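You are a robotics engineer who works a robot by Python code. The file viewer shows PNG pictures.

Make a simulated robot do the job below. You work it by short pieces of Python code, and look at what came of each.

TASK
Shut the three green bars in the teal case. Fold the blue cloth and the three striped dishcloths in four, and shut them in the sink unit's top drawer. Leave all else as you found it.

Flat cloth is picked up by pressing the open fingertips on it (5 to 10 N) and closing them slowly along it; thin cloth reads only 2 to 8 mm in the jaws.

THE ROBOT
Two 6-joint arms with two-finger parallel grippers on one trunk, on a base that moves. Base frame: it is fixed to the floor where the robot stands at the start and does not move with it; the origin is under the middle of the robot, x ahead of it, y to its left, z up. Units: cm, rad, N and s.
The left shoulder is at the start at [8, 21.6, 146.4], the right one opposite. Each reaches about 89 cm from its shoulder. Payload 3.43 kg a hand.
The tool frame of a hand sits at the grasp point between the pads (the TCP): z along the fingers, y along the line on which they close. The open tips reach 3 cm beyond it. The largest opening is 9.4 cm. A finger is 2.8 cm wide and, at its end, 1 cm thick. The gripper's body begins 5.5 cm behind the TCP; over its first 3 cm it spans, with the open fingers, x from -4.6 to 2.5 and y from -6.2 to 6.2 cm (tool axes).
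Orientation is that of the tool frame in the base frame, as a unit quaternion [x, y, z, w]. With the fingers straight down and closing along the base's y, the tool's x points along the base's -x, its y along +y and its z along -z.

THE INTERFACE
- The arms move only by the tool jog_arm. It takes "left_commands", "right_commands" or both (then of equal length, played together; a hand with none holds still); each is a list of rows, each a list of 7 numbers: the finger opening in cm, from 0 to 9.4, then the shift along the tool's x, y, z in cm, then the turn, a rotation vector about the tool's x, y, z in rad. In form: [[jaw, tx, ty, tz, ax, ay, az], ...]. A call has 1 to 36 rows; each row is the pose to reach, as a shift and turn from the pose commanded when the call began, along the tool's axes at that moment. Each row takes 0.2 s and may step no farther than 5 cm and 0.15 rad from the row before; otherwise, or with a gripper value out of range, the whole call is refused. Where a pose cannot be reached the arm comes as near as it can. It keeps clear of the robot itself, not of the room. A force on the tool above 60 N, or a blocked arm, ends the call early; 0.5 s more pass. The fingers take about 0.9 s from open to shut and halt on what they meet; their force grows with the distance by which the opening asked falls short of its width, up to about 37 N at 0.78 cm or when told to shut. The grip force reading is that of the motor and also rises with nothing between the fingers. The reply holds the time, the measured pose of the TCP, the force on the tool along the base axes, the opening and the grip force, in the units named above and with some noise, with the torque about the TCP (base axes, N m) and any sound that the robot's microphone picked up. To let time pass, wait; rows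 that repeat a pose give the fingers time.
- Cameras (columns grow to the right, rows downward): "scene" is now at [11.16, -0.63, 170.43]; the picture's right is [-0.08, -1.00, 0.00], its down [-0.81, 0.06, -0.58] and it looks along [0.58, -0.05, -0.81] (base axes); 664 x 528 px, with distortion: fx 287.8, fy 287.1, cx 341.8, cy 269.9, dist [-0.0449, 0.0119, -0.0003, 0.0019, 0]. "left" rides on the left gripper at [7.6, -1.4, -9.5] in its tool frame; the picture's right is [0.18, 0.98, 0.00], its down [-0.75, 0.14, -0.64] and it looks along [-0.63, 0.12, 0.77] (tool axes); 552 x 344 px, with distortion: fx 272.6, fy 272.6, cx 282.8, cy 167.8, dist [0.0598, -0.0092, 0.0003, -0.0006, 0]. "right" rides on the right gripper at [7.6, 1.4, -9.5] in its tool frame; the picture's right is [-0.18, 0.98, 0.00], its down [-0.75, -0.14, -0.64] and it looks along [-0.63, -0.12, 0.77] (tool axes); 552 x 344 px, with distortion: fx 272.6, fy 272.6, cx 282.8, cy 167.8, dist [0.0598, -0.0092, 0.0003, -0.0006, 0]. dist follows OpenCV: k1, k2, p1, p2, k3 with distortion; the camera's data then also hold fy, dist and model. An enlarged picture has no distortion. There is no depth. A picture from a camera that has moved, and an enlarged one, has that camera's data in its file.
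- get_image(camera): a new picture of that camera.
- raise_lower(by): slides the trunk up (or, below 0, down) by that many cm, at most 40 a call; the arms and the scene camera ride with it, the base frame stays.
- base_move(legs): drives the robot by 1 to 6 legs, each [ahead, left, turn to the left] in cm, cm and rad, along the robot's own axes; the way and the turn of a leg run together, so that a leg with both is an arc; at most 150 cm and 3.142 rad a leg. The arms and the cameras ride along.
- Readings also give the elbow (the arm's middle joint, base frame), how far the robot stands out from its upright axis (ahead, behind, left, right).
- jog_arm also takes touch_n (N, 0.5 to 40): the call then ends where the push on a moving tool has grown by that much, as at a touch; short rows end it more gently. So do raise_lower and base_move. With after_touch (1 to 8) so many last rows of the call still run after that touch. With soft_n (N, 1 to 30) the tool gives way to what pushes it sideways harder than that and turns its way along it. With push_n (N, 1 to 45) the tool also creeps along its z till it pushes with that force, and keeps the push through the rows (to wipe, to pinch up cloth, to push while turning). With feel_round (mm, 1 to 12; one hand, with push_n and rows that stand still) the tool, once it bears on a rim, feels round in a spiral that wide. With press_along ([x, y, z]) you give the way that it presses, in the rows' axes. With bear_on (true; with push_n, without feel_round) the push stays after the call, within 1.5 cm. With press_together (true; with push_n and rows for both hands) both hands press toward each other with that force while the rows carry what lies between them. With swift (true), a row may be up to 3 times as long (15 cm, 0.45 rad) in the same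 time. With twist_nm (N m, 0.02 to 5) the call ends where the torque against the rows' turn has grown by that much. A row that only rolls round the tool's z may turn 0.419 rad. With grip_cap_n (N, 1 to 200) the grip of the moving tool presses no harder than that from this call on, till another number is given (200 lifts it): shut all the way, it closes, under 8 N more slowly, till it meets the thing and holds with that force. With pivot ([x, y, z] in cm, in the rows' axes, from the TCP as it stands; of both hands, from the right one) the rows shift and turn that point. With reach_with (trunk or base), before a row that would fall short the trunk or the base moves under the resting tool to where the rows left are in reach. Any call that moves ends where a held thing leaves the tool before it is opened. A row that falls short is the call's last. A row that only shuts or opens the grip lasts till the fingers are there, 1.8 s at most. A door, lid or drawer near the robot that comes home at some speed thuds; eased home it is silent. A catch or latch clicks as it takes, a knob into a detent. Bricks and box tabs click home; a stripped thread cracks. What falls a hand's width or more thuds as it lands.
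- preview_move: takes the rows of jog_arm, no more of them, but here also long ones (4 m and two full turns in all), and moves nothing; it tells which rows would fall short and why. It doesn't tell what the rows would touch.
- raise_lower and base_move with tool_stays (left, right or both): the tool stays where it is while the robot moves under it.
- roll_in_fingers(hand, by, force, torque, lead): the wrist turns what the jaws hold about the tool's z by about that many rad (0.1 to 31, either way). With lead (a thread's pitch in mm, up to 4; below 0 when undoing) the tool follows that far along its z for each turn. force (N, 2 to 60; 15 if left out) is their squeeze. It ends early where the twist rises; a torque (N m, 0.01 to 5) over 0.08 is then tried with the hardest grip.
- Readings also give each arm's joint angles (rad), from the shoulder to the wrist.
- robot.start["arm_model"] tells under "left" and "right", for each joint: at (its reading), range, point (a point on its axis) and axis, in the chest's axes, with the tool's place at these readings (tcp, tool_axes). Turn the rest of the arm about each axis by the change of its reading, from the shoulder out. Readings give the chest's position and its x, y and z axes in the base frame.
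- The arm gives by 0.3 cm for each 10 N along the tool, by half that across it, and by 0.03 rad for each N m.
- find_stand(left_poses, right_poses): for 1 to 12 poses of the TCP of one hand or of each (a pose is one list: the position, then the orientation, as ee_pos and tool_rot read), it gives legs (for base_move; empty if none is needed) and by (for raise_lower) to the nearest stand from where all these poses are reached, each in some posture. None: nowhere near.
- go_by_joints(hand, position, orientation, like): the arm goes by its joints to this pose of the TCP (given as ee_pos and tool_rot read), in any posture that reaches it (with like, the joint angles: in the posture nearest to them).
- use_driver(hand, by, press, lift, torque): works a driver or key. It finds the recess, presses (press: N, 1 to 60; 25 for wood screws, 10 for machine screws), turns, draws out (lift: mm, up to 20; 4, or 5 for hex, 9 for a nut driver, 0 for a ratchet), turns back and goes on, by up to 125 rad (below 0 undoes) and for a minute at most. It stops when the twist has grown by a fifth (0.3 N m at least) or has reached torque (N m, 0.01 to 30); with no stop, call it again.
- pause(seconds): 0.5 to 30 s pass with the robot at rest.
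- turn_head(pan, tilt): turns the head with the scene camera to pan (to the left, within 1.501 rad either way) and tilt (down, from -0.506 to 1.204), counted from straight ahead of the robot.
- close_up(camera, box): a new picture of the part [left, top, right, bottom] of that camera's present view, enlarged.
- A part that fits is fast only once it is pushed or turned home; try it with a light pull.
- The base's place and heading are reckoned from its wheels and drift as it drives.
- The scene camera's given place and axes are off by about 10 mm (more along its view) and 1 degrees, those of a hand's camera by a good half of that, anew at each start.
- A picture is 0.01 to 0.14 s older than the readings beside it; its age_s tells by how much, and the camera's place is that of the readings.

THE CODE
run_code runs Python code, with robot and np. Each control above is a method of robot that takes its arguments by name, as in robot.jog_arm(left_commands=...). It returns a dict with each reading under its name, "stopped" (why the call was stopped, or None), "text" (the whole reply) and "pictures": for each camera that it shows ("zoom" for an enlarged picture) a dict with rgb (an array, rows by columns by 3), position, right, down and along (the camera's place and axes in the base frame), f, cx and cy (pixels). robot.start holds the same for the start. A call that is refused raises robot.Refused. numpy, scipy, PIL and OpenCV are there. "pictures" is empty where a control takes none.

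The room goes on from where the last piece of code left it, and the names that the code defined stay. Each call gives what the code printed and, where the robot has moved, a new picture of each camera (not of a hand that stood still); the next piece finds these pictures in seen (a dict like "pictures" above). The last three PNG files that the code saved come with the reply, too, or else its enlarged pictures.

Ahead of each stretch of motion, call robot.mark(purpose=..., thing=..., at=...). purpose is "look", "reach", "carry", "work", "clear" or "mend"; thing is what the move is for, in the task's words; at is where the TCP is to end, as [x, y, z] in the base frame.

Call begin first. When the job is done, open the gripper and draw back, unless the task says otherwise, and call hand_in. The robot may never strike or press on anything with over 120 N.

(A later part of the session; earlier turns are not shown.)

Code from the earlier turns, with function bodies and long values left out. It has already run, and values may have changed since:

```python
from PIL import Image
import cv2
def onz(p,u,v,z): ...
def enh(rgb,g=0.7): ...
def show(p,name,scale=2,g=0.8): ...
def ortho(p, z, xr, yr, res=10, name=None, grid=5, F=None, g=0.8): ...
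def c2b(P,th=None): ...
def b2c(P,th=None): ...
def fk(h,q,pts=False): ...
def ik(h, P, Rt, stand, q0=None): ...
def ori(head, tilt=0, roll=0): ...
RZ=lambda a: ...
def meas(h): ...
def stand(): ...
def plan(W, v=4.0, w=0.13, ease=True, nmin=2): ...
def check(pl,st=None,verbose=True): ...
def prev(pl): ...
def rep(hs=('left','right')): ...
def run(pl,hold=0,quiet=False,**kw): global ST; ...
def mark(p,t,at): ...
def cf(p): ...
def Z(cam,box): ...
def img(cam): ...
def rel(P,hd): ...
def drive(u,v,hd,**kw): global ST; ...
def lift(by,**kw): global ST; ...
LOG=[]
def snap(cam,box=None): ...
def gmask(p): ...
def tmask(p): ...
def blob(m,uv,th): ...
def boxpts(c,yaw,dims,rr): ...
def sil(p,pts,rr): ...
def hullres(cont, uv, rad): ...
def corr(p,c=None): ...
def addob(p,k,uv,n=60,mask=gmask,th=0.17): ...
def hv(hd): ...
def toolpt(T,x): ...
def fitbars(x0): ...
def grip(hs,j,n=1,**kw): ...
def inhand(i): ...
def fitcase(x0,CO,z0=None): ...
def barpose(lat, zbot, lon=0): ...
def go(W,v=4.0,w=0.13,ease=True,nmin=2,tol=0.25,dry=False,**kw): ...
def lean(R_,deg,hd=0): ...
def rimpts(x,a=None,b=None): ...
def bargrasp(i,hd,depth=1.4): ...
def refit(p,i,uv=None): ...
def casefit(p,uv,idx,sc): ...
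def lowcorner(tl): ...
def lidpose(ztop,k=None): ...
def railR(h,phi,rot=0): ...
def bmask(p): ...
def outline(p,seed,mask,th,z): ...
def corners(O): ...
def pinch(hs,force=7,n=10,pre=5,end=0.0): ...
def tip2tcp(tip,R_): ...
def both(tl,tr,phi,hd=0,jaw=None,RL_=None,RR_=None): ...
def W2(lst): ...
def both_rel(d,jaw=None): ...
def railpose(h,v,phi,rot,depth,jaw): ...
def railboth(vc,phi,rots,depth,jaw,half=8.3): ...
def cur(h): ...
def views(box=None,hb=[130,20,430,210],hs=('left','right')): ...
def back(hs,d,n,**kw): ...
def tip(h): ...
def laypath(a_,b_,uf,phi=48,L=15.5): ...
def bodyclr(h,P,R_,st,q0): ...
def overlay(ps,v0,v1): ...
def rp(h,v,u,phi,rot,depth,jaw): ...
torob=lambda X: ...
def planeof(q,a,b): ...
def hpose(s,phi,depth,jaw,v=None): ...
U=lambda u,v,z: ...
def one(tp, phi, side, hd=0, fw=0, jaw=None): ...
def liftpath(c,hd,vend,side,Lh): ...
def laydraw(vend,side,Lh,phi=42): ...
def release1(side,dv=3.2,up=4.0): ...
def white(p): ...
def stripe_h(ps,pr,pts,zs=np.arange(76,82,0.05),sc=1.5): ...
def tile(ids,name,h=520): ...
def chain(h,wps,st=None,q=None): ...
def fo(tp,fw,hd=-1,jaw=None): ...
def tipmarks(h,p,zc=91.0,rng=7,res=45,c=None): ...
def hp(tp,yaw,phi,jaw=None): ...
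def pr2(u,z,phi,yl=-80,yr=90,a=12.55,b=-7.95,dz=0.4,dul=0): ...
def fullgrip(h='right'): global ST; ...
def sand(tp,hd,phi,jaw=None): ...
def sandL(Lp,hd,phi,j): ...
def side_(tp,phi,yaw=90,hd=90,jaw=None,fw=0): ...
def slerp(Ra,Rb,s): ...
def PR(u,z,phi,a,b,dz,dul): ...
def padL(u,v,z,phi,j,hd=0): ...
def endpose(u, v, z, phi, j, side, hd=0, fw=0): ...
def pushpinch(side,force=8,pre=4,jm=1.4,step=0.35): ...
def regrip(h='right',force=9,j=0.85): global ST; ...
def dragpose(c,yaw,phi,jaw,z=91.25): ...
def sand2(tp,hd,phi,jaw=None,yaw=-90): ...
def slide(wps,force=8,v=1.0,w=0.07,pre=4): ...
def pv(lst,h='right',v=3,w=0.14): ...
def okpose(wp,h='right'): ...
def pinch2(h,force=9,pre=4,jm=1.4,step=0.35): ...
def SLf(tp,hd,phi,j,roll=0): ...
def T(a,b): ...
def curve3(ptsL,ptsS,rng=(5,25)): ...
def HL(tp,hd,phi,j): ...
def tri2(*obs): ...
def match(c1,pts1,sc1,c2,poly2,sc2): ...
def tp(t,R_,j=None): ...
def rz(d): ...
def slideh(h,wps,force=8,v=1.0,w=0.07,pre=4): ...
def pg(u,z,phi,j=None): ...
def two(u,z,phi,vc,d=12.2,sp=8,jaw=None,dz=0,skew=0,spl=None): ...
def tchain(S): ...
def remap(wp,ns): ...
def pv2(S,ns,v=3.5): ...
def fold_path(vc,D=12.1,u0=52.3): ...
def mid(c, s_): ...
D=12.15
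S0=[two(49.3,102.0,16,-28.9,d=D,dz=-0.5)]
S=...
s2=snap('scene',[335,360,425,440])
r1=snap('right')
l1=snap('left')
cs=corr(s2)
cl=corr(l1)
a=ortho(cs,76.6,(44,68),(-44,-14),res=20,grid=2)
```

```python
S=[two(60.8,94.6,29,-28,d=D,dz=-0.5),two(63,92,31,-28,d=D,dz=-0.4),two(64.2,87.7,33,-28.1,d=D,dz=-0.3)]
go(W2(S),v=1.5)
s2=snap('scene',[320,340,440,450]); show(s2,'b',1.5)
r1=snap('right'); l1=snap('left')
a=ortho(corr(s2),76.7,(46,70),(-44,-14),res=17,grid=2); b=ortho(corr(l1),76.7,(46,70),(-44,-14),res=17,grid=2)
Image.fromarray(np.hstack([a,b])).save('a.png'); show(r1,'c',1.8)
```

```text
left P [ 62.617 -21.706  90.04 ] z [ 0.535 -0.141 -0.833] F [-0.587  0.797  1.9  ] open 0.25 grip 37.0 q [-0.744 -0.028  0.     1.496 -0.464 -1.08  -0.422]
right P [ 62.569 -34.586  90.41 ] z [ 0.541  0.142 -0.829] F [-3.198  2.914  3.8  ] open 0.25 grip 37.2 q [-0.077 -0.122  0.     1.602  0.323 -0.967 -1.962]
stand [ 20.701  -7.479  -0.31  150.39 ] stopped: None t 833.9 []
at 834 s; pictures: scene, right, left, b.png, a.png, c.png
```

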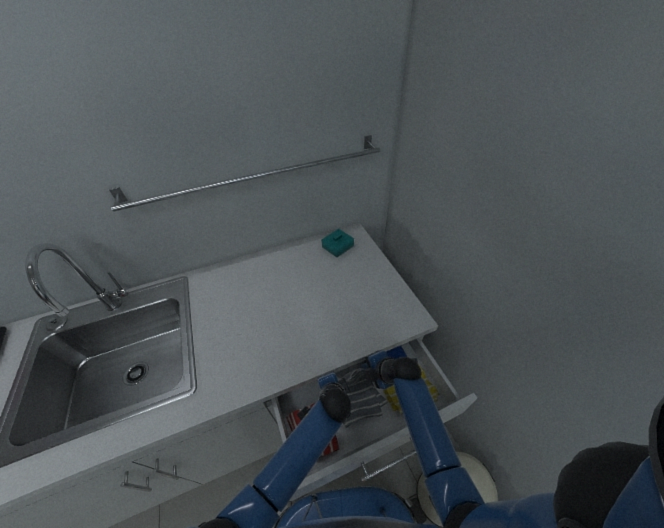

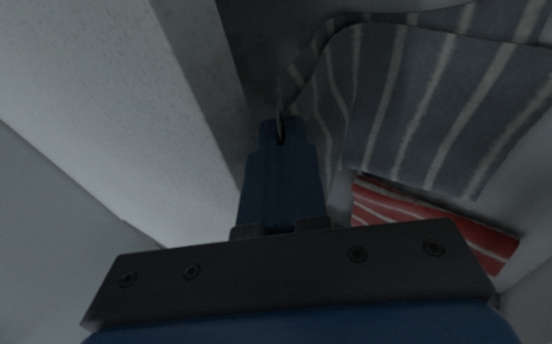

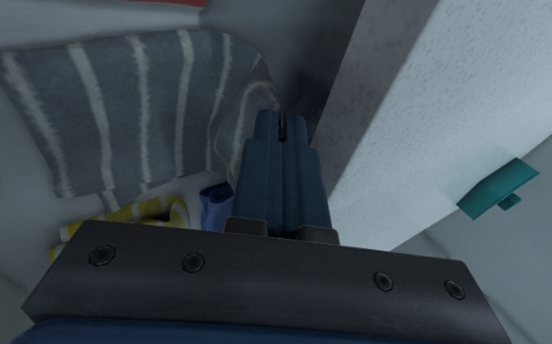

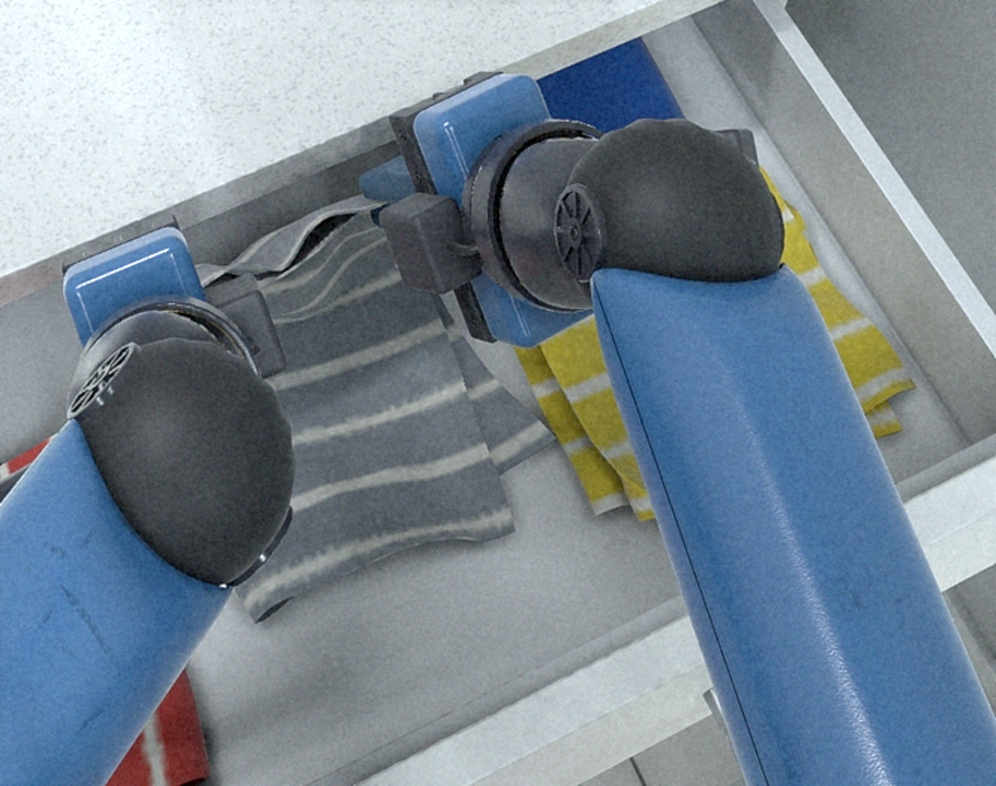

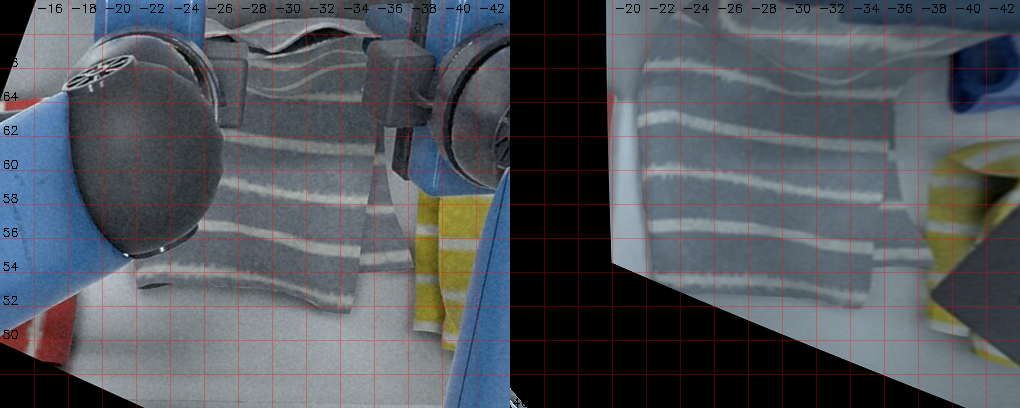

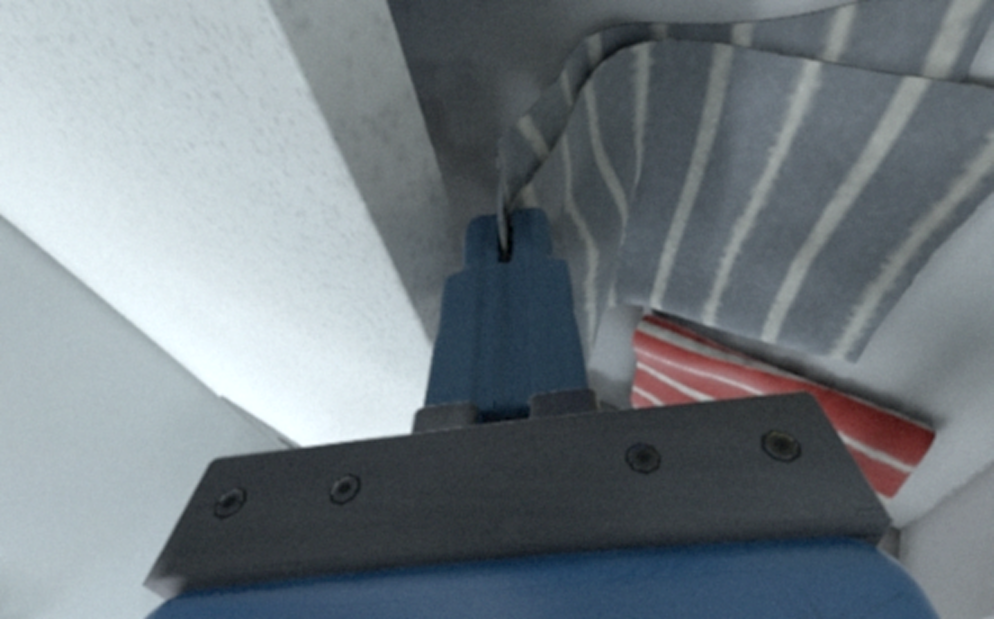

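```python
vc=-29.2
S=[two(61.6,86.5,30,-28.4,d=D,dz=-0.2),two(57.8,83.2,24,-28.9,d=D),two(55.4,80.5,19,vc,d=D),two(54.2,78.9,17,vc,d=D)]
mark('work','grey striped dishcloth',S[-1][1][0])
go(W2(S),v=1.7)
s2=snap('scene',[320,350,440,460]); show(s2,'b',1.5)
r1=snap('right'); l1=snap('left'); show(r1,'a',1.8); show(l1,'c',1.8)
```

```text
left P [ 53.296 -22.736  81.76 ] z [ 0.286 -0.149 -0.947] F [ 1.06  -1.678  3.4  ] open 0.25 grip 37.0 q [-0.867 -0.003  0.     1.272 -0.244 -1.026 -0.318]
right P [ 53.366 -35.704  81.73 ] z [ 0.297  0.143 -0.944] F [-0.438  3.101  1.4  ] open 0.25 grip 36.6 q [ 0.    -0.168  0.     1.438  0.265 -1.038 -2.014]
stand [ 20.692  -7.468  -0.31  150.39 ] stopped: None t 836.3 []
at 836 s; pictures: scene, right, left, b.png, a.png, c.png
```

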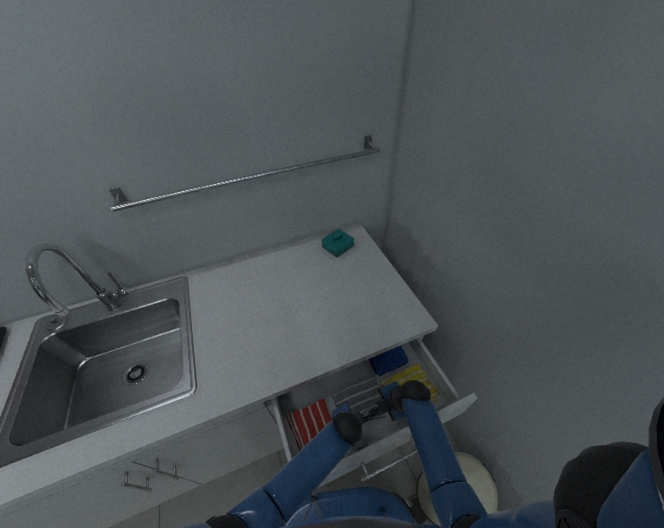

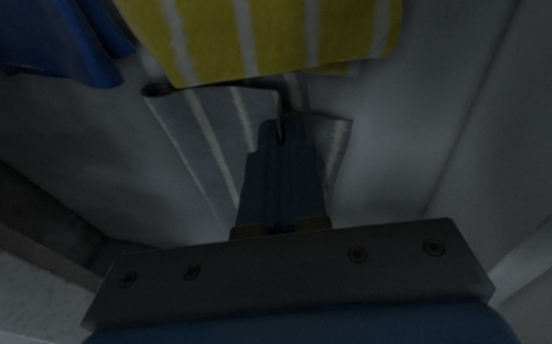

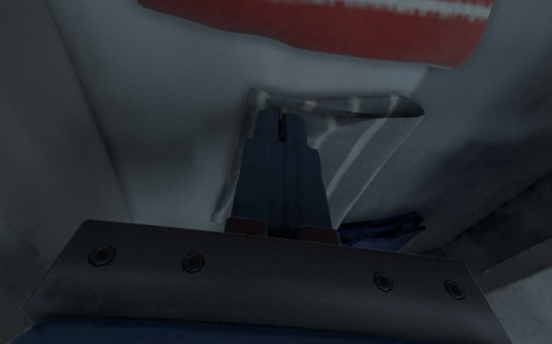

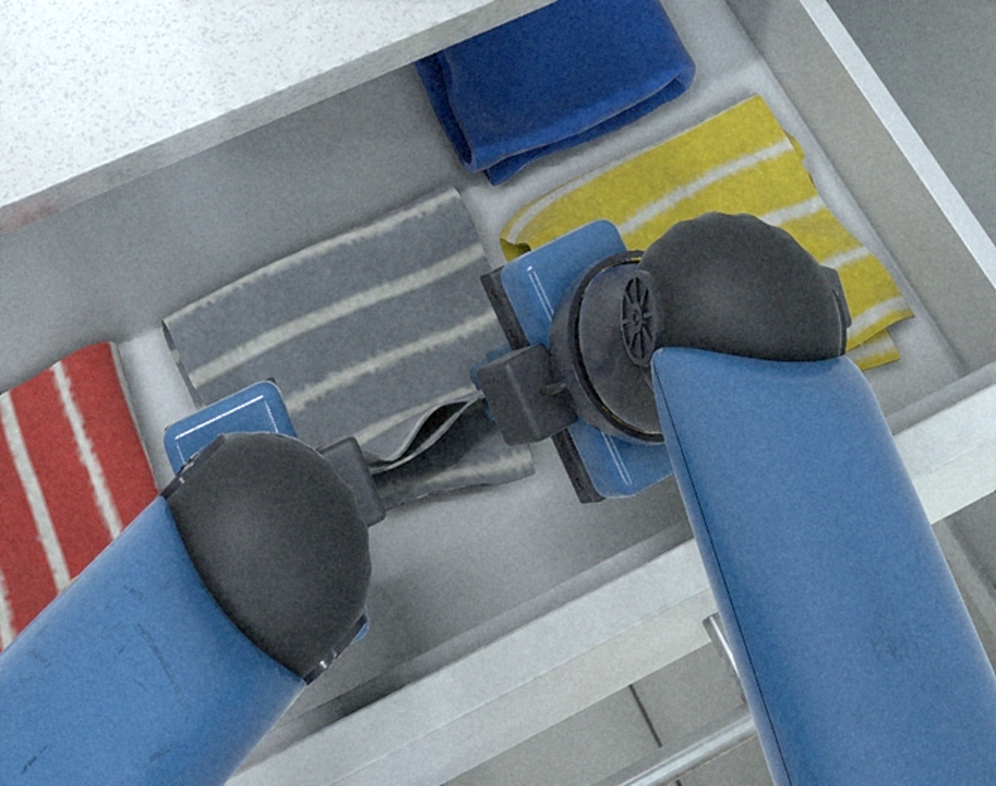

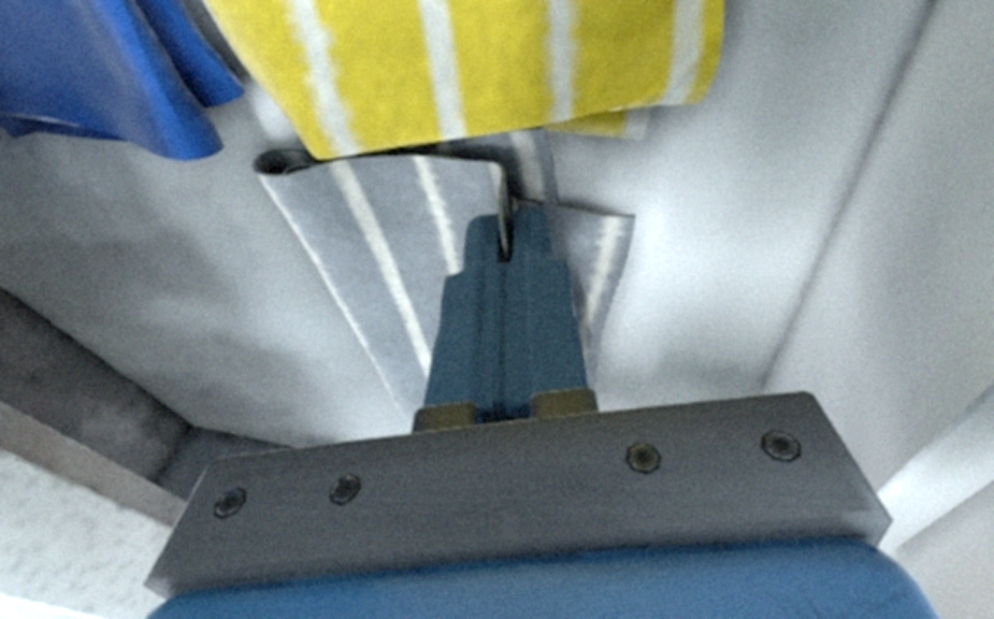

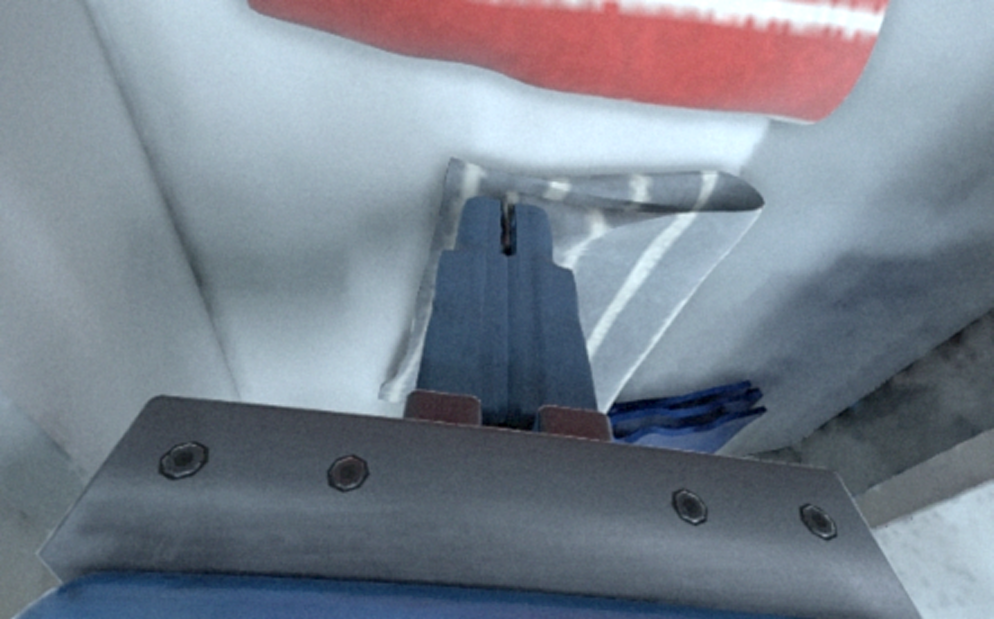

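```python
mark('clear','grey striped dishcloth',two(54.5,88,17,vc,d=14)[1][0])
go(W2([two(54.2,79.2,17,vc,d=D,jaw=2),two(54.2,79.5,17,vc,d=D,jaw=5.4)]),v=0.15,nmin=4)
go(W2([two(54.0,82,17,vc,d=D,jaw=5.4),two(54.5,88,16,vc,d=14,jaw=5.4)]),v=2)
s2=snap('scene',[270,350,440,480]); show(s2,'b',1.5)
r1=snap('right'); l1=snap('left'); show(r1,'a',1.8); show(l1,'c',1.8)
```

```text
left P [ 53.315 -22.81   82.3  ] z [ 0.286 -0.146 -0.947] F [ 1.539 -1.853  2.1  ] open 5.45 grip 0.1 q [-0.871 -0.007  0.     1.295 -0.246 -1.049 -0.311]
right P [ 53.431 -35.744  82.29 ] z [ 0.297  0.143 -0.944] F [-1.601  2.772  1.7  ] open 5.36 grip 0.0 q [ 0.002 -0.173  0.     1.461  0.264 -1.056 -2.009]
stand [ 20.709  -7.49   -0.31  150.39 ] stopped: None t 837.7 []
left P [ 53.675 -21.843  90.86 ] z [ 0.274 -0.144 -0.951] F [ 0.178 -2.151  1.9  ] open 5.45 grip 0.1 q [-0.843 -0.087  0.     1.66  -0.199 -1.328 -0.414]
right P [ 53.675 -36.601  90.78 ] z [ 0.278  0.142 -0.95 ] F [-2.104  3.456  0.8  ] open 5.36 grip 0.1 q [ 0.023 -0.213  0.     1.777  0.232 -1.346 -1.953]
stand [ 20.717  -7.502  -0.31  150.39 ] stopped: None t 839.2 []
at 839 s; pictures: scene, right, left, b.png, a.png, c.png
```

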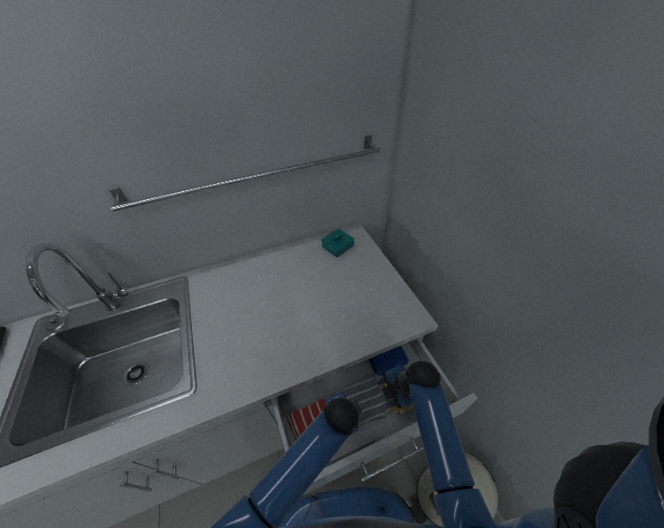

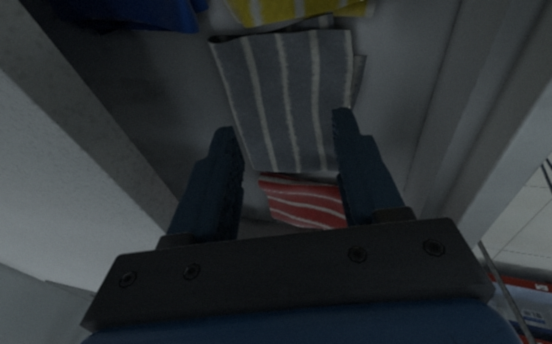

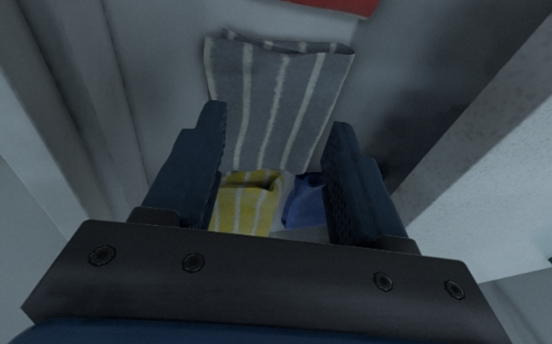

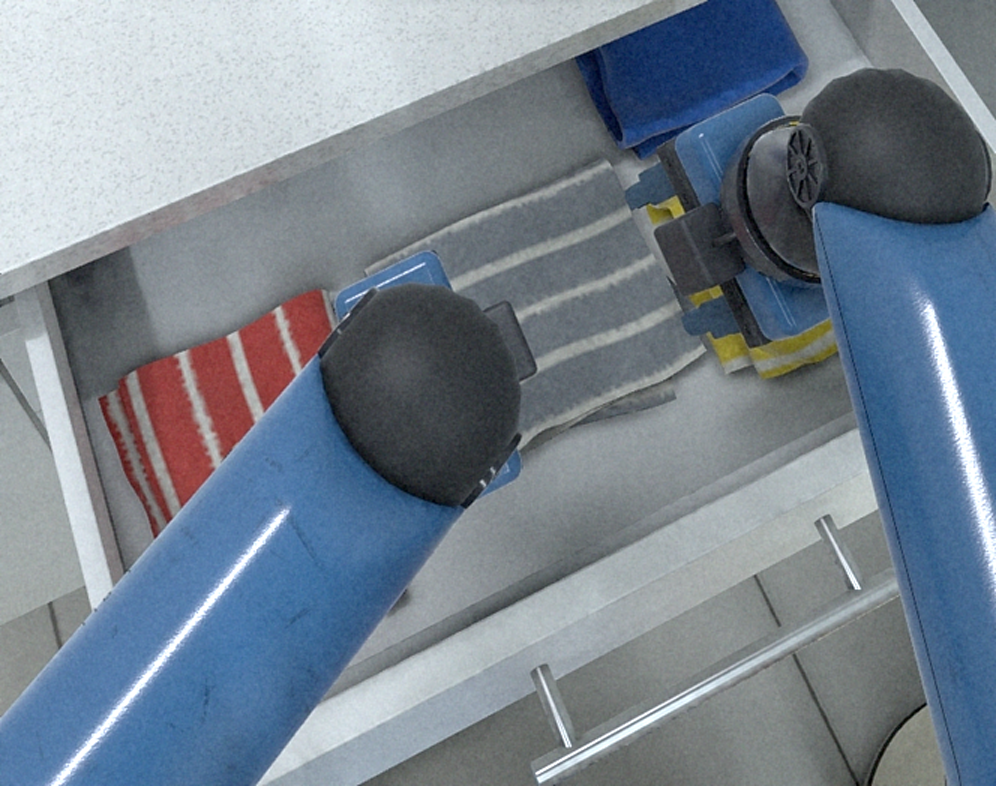

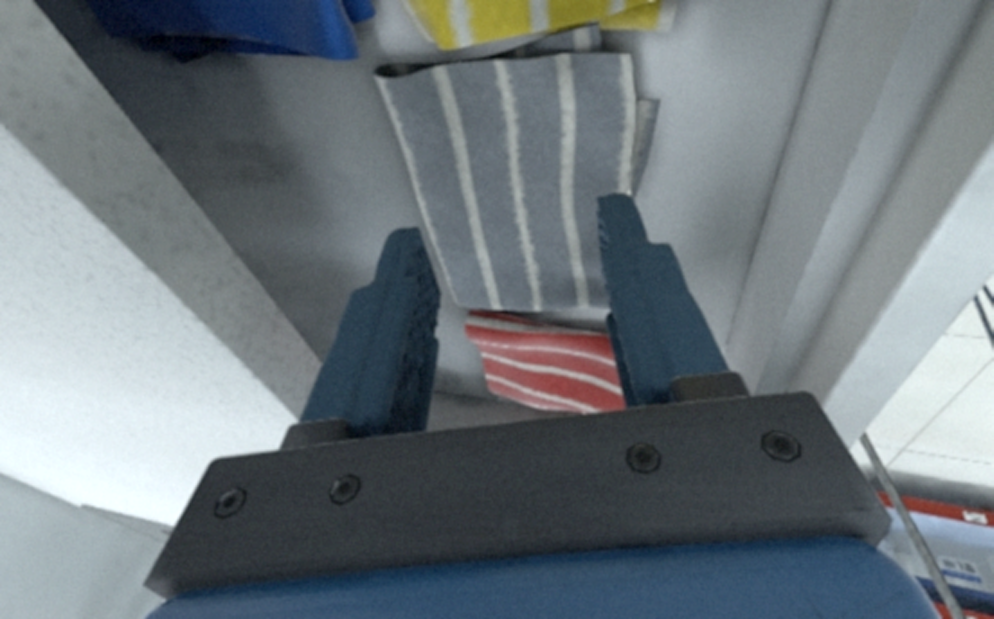

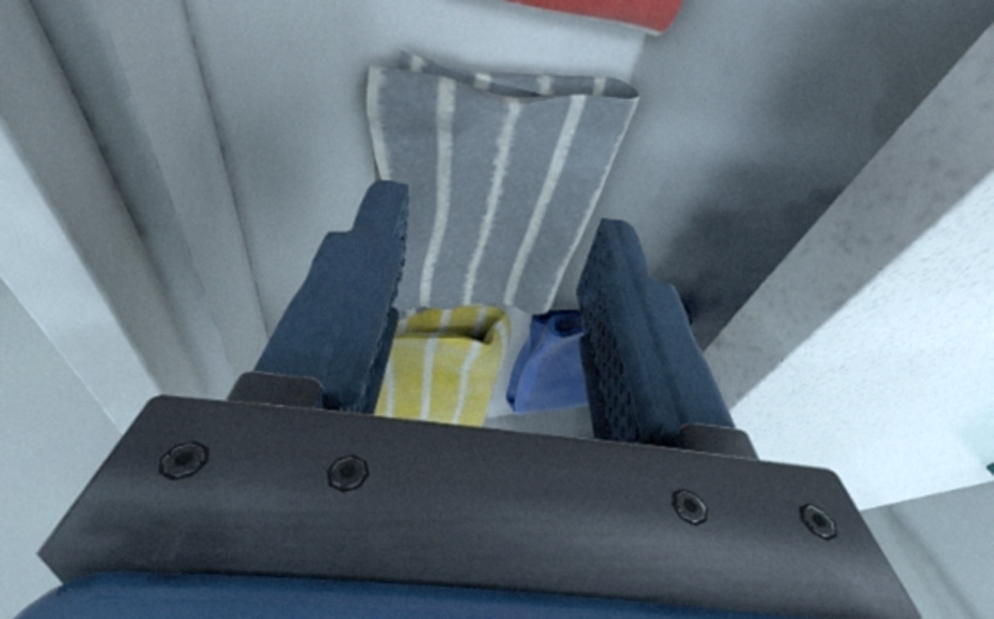

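```python
idx=[i for i in range(320,372)]
tiles=[]
for i in idx:
    p=LOG[i]; im=cv2.resize(enh(p['rgb'],.75),(180,130)).copy(); cv2.putText(im,'%d %s'%(i,p['cam'][0]),(2,12),0,0.45,(255,0,0),1); tiles.append(im)
while len(tiles)%7: tiles.append(np.zeros_like(tiles[0]))
Image.fromarray(np.vstack([np.hstack(tiles[k:k+7]) for k in range(0,len(tiles),7)])).save('a.png')
idx=[i for i in range(150,232)]
tiles=[]
for i in idx:
    p=LOG[i]; im=cv2.resize(enh(p['rgb'],.75),(140,105)).copy(); cv2.putText(im,'%d %s'%(i,p['cam'][0]),(2,12),0,0.45,(255,0,0),1); tiles.append(im)
while len(tiles)%9: tiles.append(np.zeros_like(tiles[0]))
Image.fromarray(np.vstack([np.hstack(tiles[k:k+9]) for k in range(0,len(tiles),9)])).save('b.png')
```

```text
at 839 s; pictures: a.png, b.png
```

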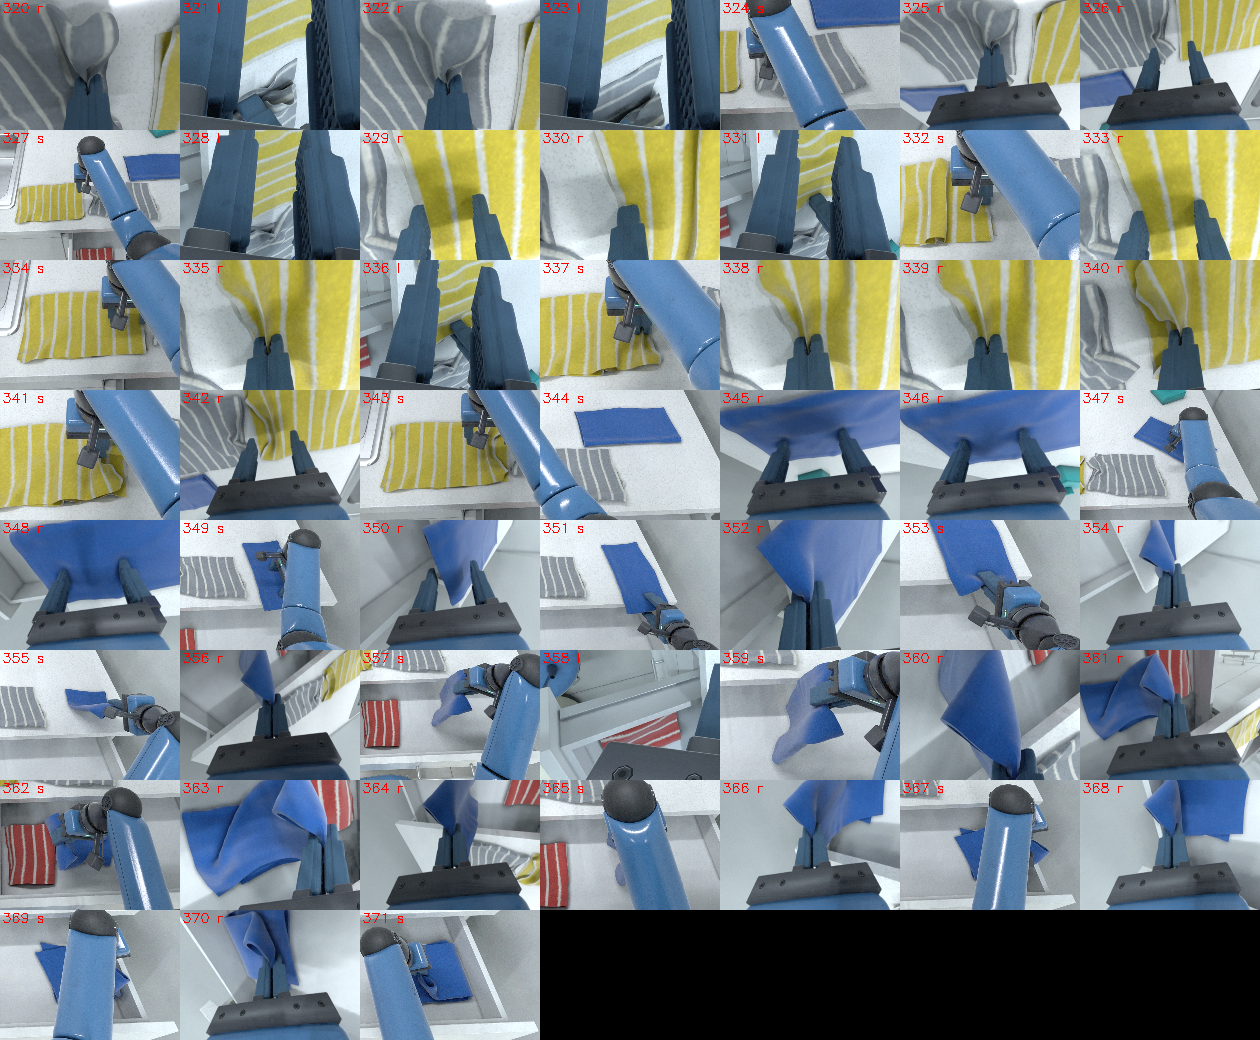

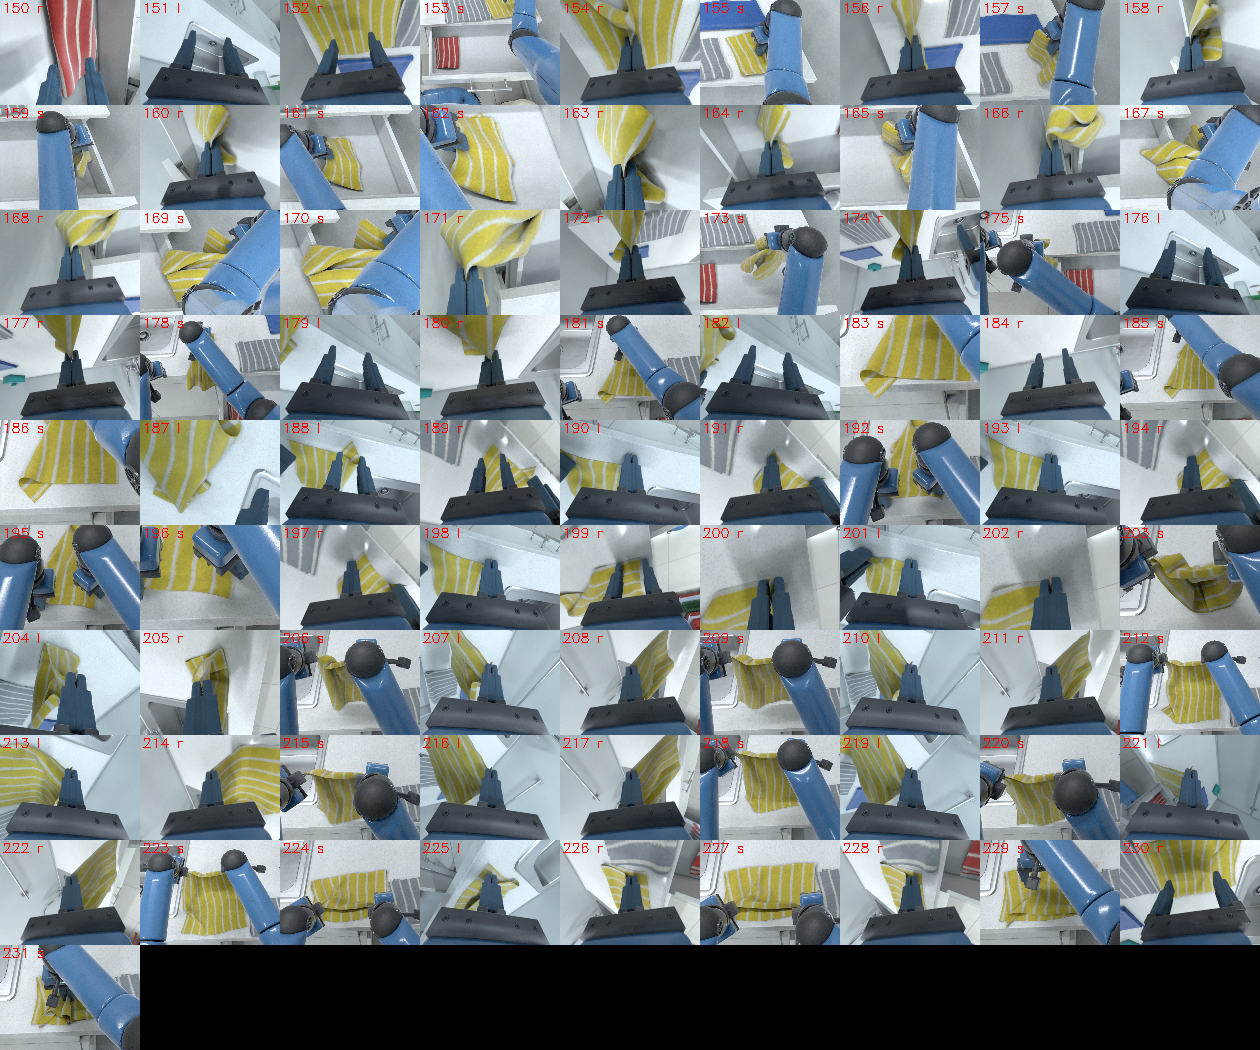

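```python
tiles=[]
for i in range(131,151):
    p=LOG[i]; im=cv2.resize(enh(p['rgb'],.75),(320,240)).copy(); cv2.putText(im,'%d %s'%(i,p['cam'][0]),(2,12),0,0.45,(255,0,0),1); tiles.append(im)
Image.fromarray(np.vstack([np.hstack(tiles[k:k+4]) for k in range(0,len(tiles),4)])).save('a.png')
```

```text
at 839 s; pictures: a.png
```

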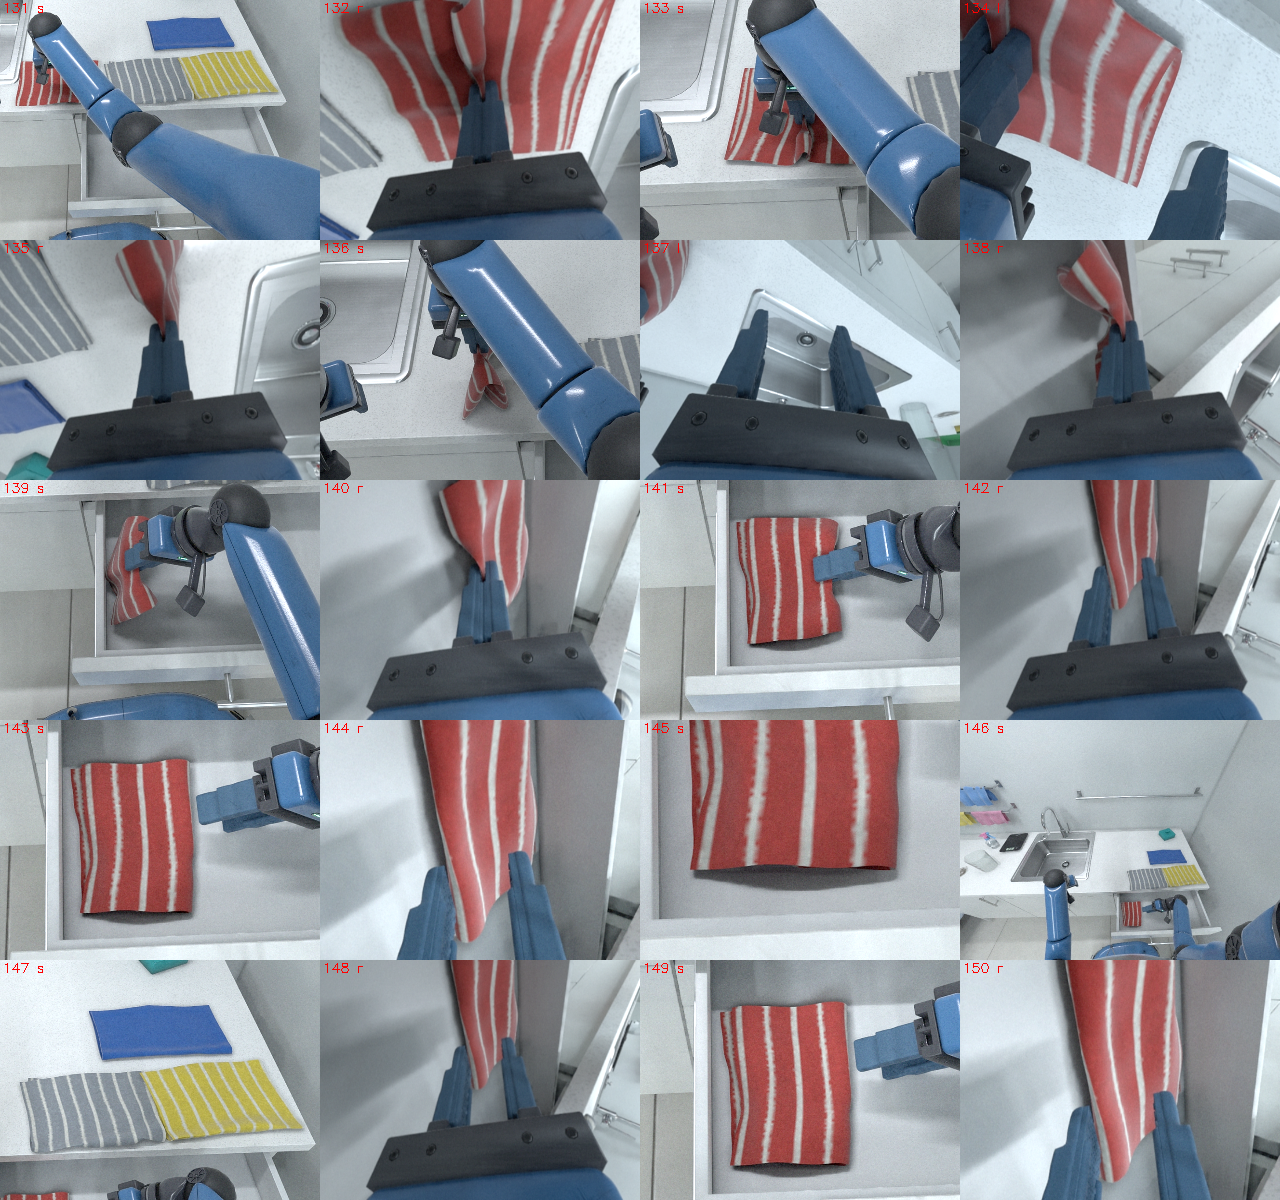

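```python
Rl0=cur('left')[1]; Rr0=cur('right')[1]
lw=HL([68,-4,104],-62,68,3.8)
L=[tp([56,-17,94],slerp(Rl0,lw[1],.15),5),tp([61,-9,100.5],slerp(Rl0,lw[1],.55),4.2),lw,lw,lw]
e=dragpose((53.2,-10.3),90,0,6.4,78.8)
Rr=[tp([54.5,-33,88.5],slerp(Rr0,e[1],.15),5.6),tp([54.3,-26,88],slerp(Rr0,e[1],.45),6),tp([53.6,-17,86.5],slerp(Rr0,e[1],.8),6.4),dragpose((53.2,-11),90,0,6.4,83.5),dragpose((53.2,-10.3),90,0,6.4,82)]
pl=go({'left':L,'right':Rr},v=3.3,dry=True)
print(np.round([np.linalg.norm(a-b) for a,b in zip(pl['left']['P'],pl['right']['P'])],1))
```

```text
left n 17 err 0.00 row 4 wrist min -1.35 max -1.18 elbow 1.69..2.19 q end [ 0.509 -0.339  0.     1.957  1.16  -1.322 -1.415]
right n 17 err 0.00 row 1 wrist min -1.50 max -1.36 elbow 1.31..1.80 q end [-0.88   0.084  0.     1.314  0.    -1.398 -1.001]
left rows 17 ik err 0.00 max dq 0.19 q end [ 0.509 -0.339  0.     1.957  1.16  -1.322 -1.415] elbow [ 26.504   8.904 114.995] arm low over counter None cam low 99.3
right rows 17 ik err 0.00 max dq 0.11 q end [-0.88   0.084  0.     1.314  0.    -1.398 -1.001] elbow [ 27.414 -26.841 114.603] arm low over counter None cam low 94.5
left hand would fall short: row 12, 13, 14, 15, 16, 17 (row 12: the arm would meet the robot's body; short by 1.8 cm and 0.105 rad; the last pose is in reach with the trunk moved by -10.0 cm; with reach_with the robot looks for a place from which the rows are in reach)
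[15.1 15.8 16.9 18.  19.3 20.7 22.  23.  23.7 24.7 25.6 26.1 25.7 24.8 24.6 25.3 25.8]
at 839 s; pictures: scene
```

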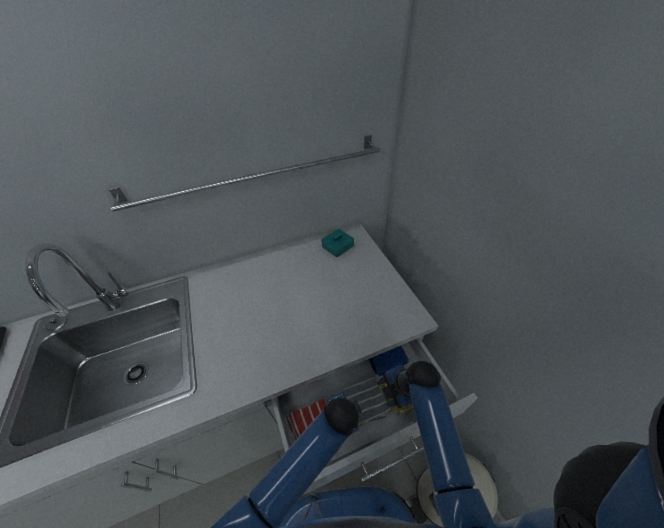

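```python
for t_,hd_,ph in (([78,-6,105],-52,66),([76,-8,105],-50,62),([80,-8,105],-60,68)):
    lw=HL(t_,hd_,ph,3.8)
    L=[tp([56.5,-18,94],slerp(Rl0,lw[1],.12),5),tp([63,-12,100.5],slerp(Rl0,lw[1],.4),4.2),tp([73,-8,104],slerp(Rl0,lw[1],.8),4),lw,lw]
    pl=go({'left':L,'right':Rr},v=3.3,dry=True)
    print(np.round([np.linalg.norm(a-b) for a,b in zip(pl['left']['P'],pl['right']['P'])],1))
```

```text
left n 14 err 0.00 row 8 wrist min -1.37 max -1.05 elbow 1.70..2.17 q end [ 0.32  -0.159  0.     1.861  0.99  -1.051 -1.136]
right n 14 err 0.00 row 0 wrist min -1.50 max -1.36 elbow 1.31..1.81 q end [-0.88   0.084  0.     1.314  0.    -1.398 -1.001]
left rows 14 ik err 0.00 max dq 0.16 q end [ 0.32  -0.159  0.     1.861  0.99  -1.051 -1.136] elbow [ 32.812  10.58  114.037] arm low over counter 114.6 cam low 99.5
right rows 14 ik err 0.00 max dq 0.12 q end [-0.88   0.084  0.     1.314  0.    -1.398 -1.001] elbow [ 27.414 -26.841 114.603] arm low over counter None cam low 94.5
every row is in reach
[15.  15.7 16.7 17.8 19.  20.4 21.5 22.7 24.3 26.  28.  30.5 31.6 32. ]
left n 14 err 0.00 row 5 wrist min -1.37 max -1.00 elbow 1.70..2.18 q end [ 0.212 -0.212  0.     1.956  0.825 -1.    -0.96 ]
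right n 14 err 0.00 row 0 wrist min -1.50 max -1.36 elbow 1.31..1.81 q end [-0.88   0.084  0.     1.314  0.    -1.398 -1.001]
left rows 14 ik err 0.00 max dq 0.15 q end [ 0.212 -0.212  0.     1.956  0.825 -1.    -0.96 ] elbow [ 30.889  10.992 114.2  ] arm low over counter 116.0 cam low 99.5
right rows 14 ik err 0.00 max dq 0.12 q end [-0.88   0.084  0.     1.314  0.    -1.398 -1.001] elbow [ 27.414 -26.841 114.603] arm low over counter None cam low 94.5
every row is in reach
[15.  15.7 16.6 17.7 18.9 20.2 21.4 22.9 24.8 26.3 27.4 28.8 29.9 30.4]
left n 14 err 0.00 row 4 wrist min -1.36 max -1.14 elbow 1.70..2.16 q end [ 0.317 -0.04   0.     1.719  1.089 -1.144 -1.254]
right n 14 err 0.00 row 0 wrist min -1.50 max -1.36 elbow 1.31..1.81 q end [-0.88   0.084  0.     1.314  0.    -1.398 -1.001]
left rows 14 ik err 0.00 max dq 0.18 q end [ 0.317 -0.04   0.     1.719  1.089 -1.144 -1.254] elbow [ 37.131  10.619 114.048] arm low over counter 113.8 cam low 99.5
right rows 14 ik err 0.00 max dq 0.12 q end [-0.88   0.084  0.     1.314  0.    -1.398 -1.001] elbow [ 27.414 -26.841 114.603] arm low over counter None cam low 94.5
every row is in reach
[15.  15.7 16.7 17.8 19.1 20.4 21.6 22.9 24.6 26.3 28.5 31.6 32.9 33.4]
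at 839 s; pictures: scene
```

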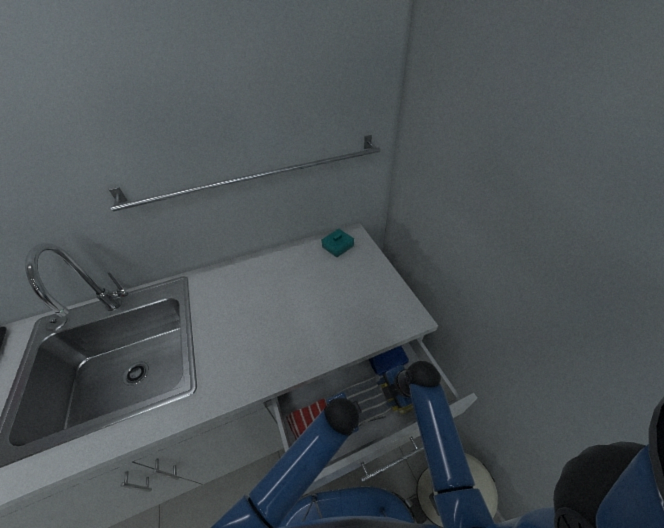

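```python
lw=HL([78,-6,105],-52,66,3.8)
L=[tp([56.5,-18,94],slerp(Rl0,lw[1],.12),5),tp([63,-12,100.5],slerp(Rl0,lw[1],.4),4.2),tp([73,-8,104],slerp(Rl0,lw[1],.8),4),lw,lw]
mark('mend','red striped dishcloth',Rr[-1][0])
go({'left':L,'right':Rr},v=3.3)
r1=snap('right'); show(r1,'a',1.8)
Image.fromarray(tipmarks('right',r1,77.6,9,40)).save('b.png')
s2=snap('scene',[330,345,460,450]); show(s2,'c',1.4)
```

```text
left P [ 76.352  -3.9   106.14 ] z [ 0.556 -0.724 -0.408] F [-0.735 -1.507  2.   ] open 3.84 grip 0.1 q [ 0.321 -0.154  0.     1.855  0.993 -1.058 -1.134]
right P [ 53.17  -10.204  84.99 ] z [ 0.01   0.001 -1.   ] F [-1.629  1.259  1.8  ] open 6.46 grip 0.1 q [-0.885  0.08   0.     1.318 -0.005 -1.391 -0.995]
stand [ 20.653  -7.522  -0.31  150.39 ] stopped: None t 842.5 []
at 842 s; pictures: scene, right, left, a.png, b.png, c.png
```

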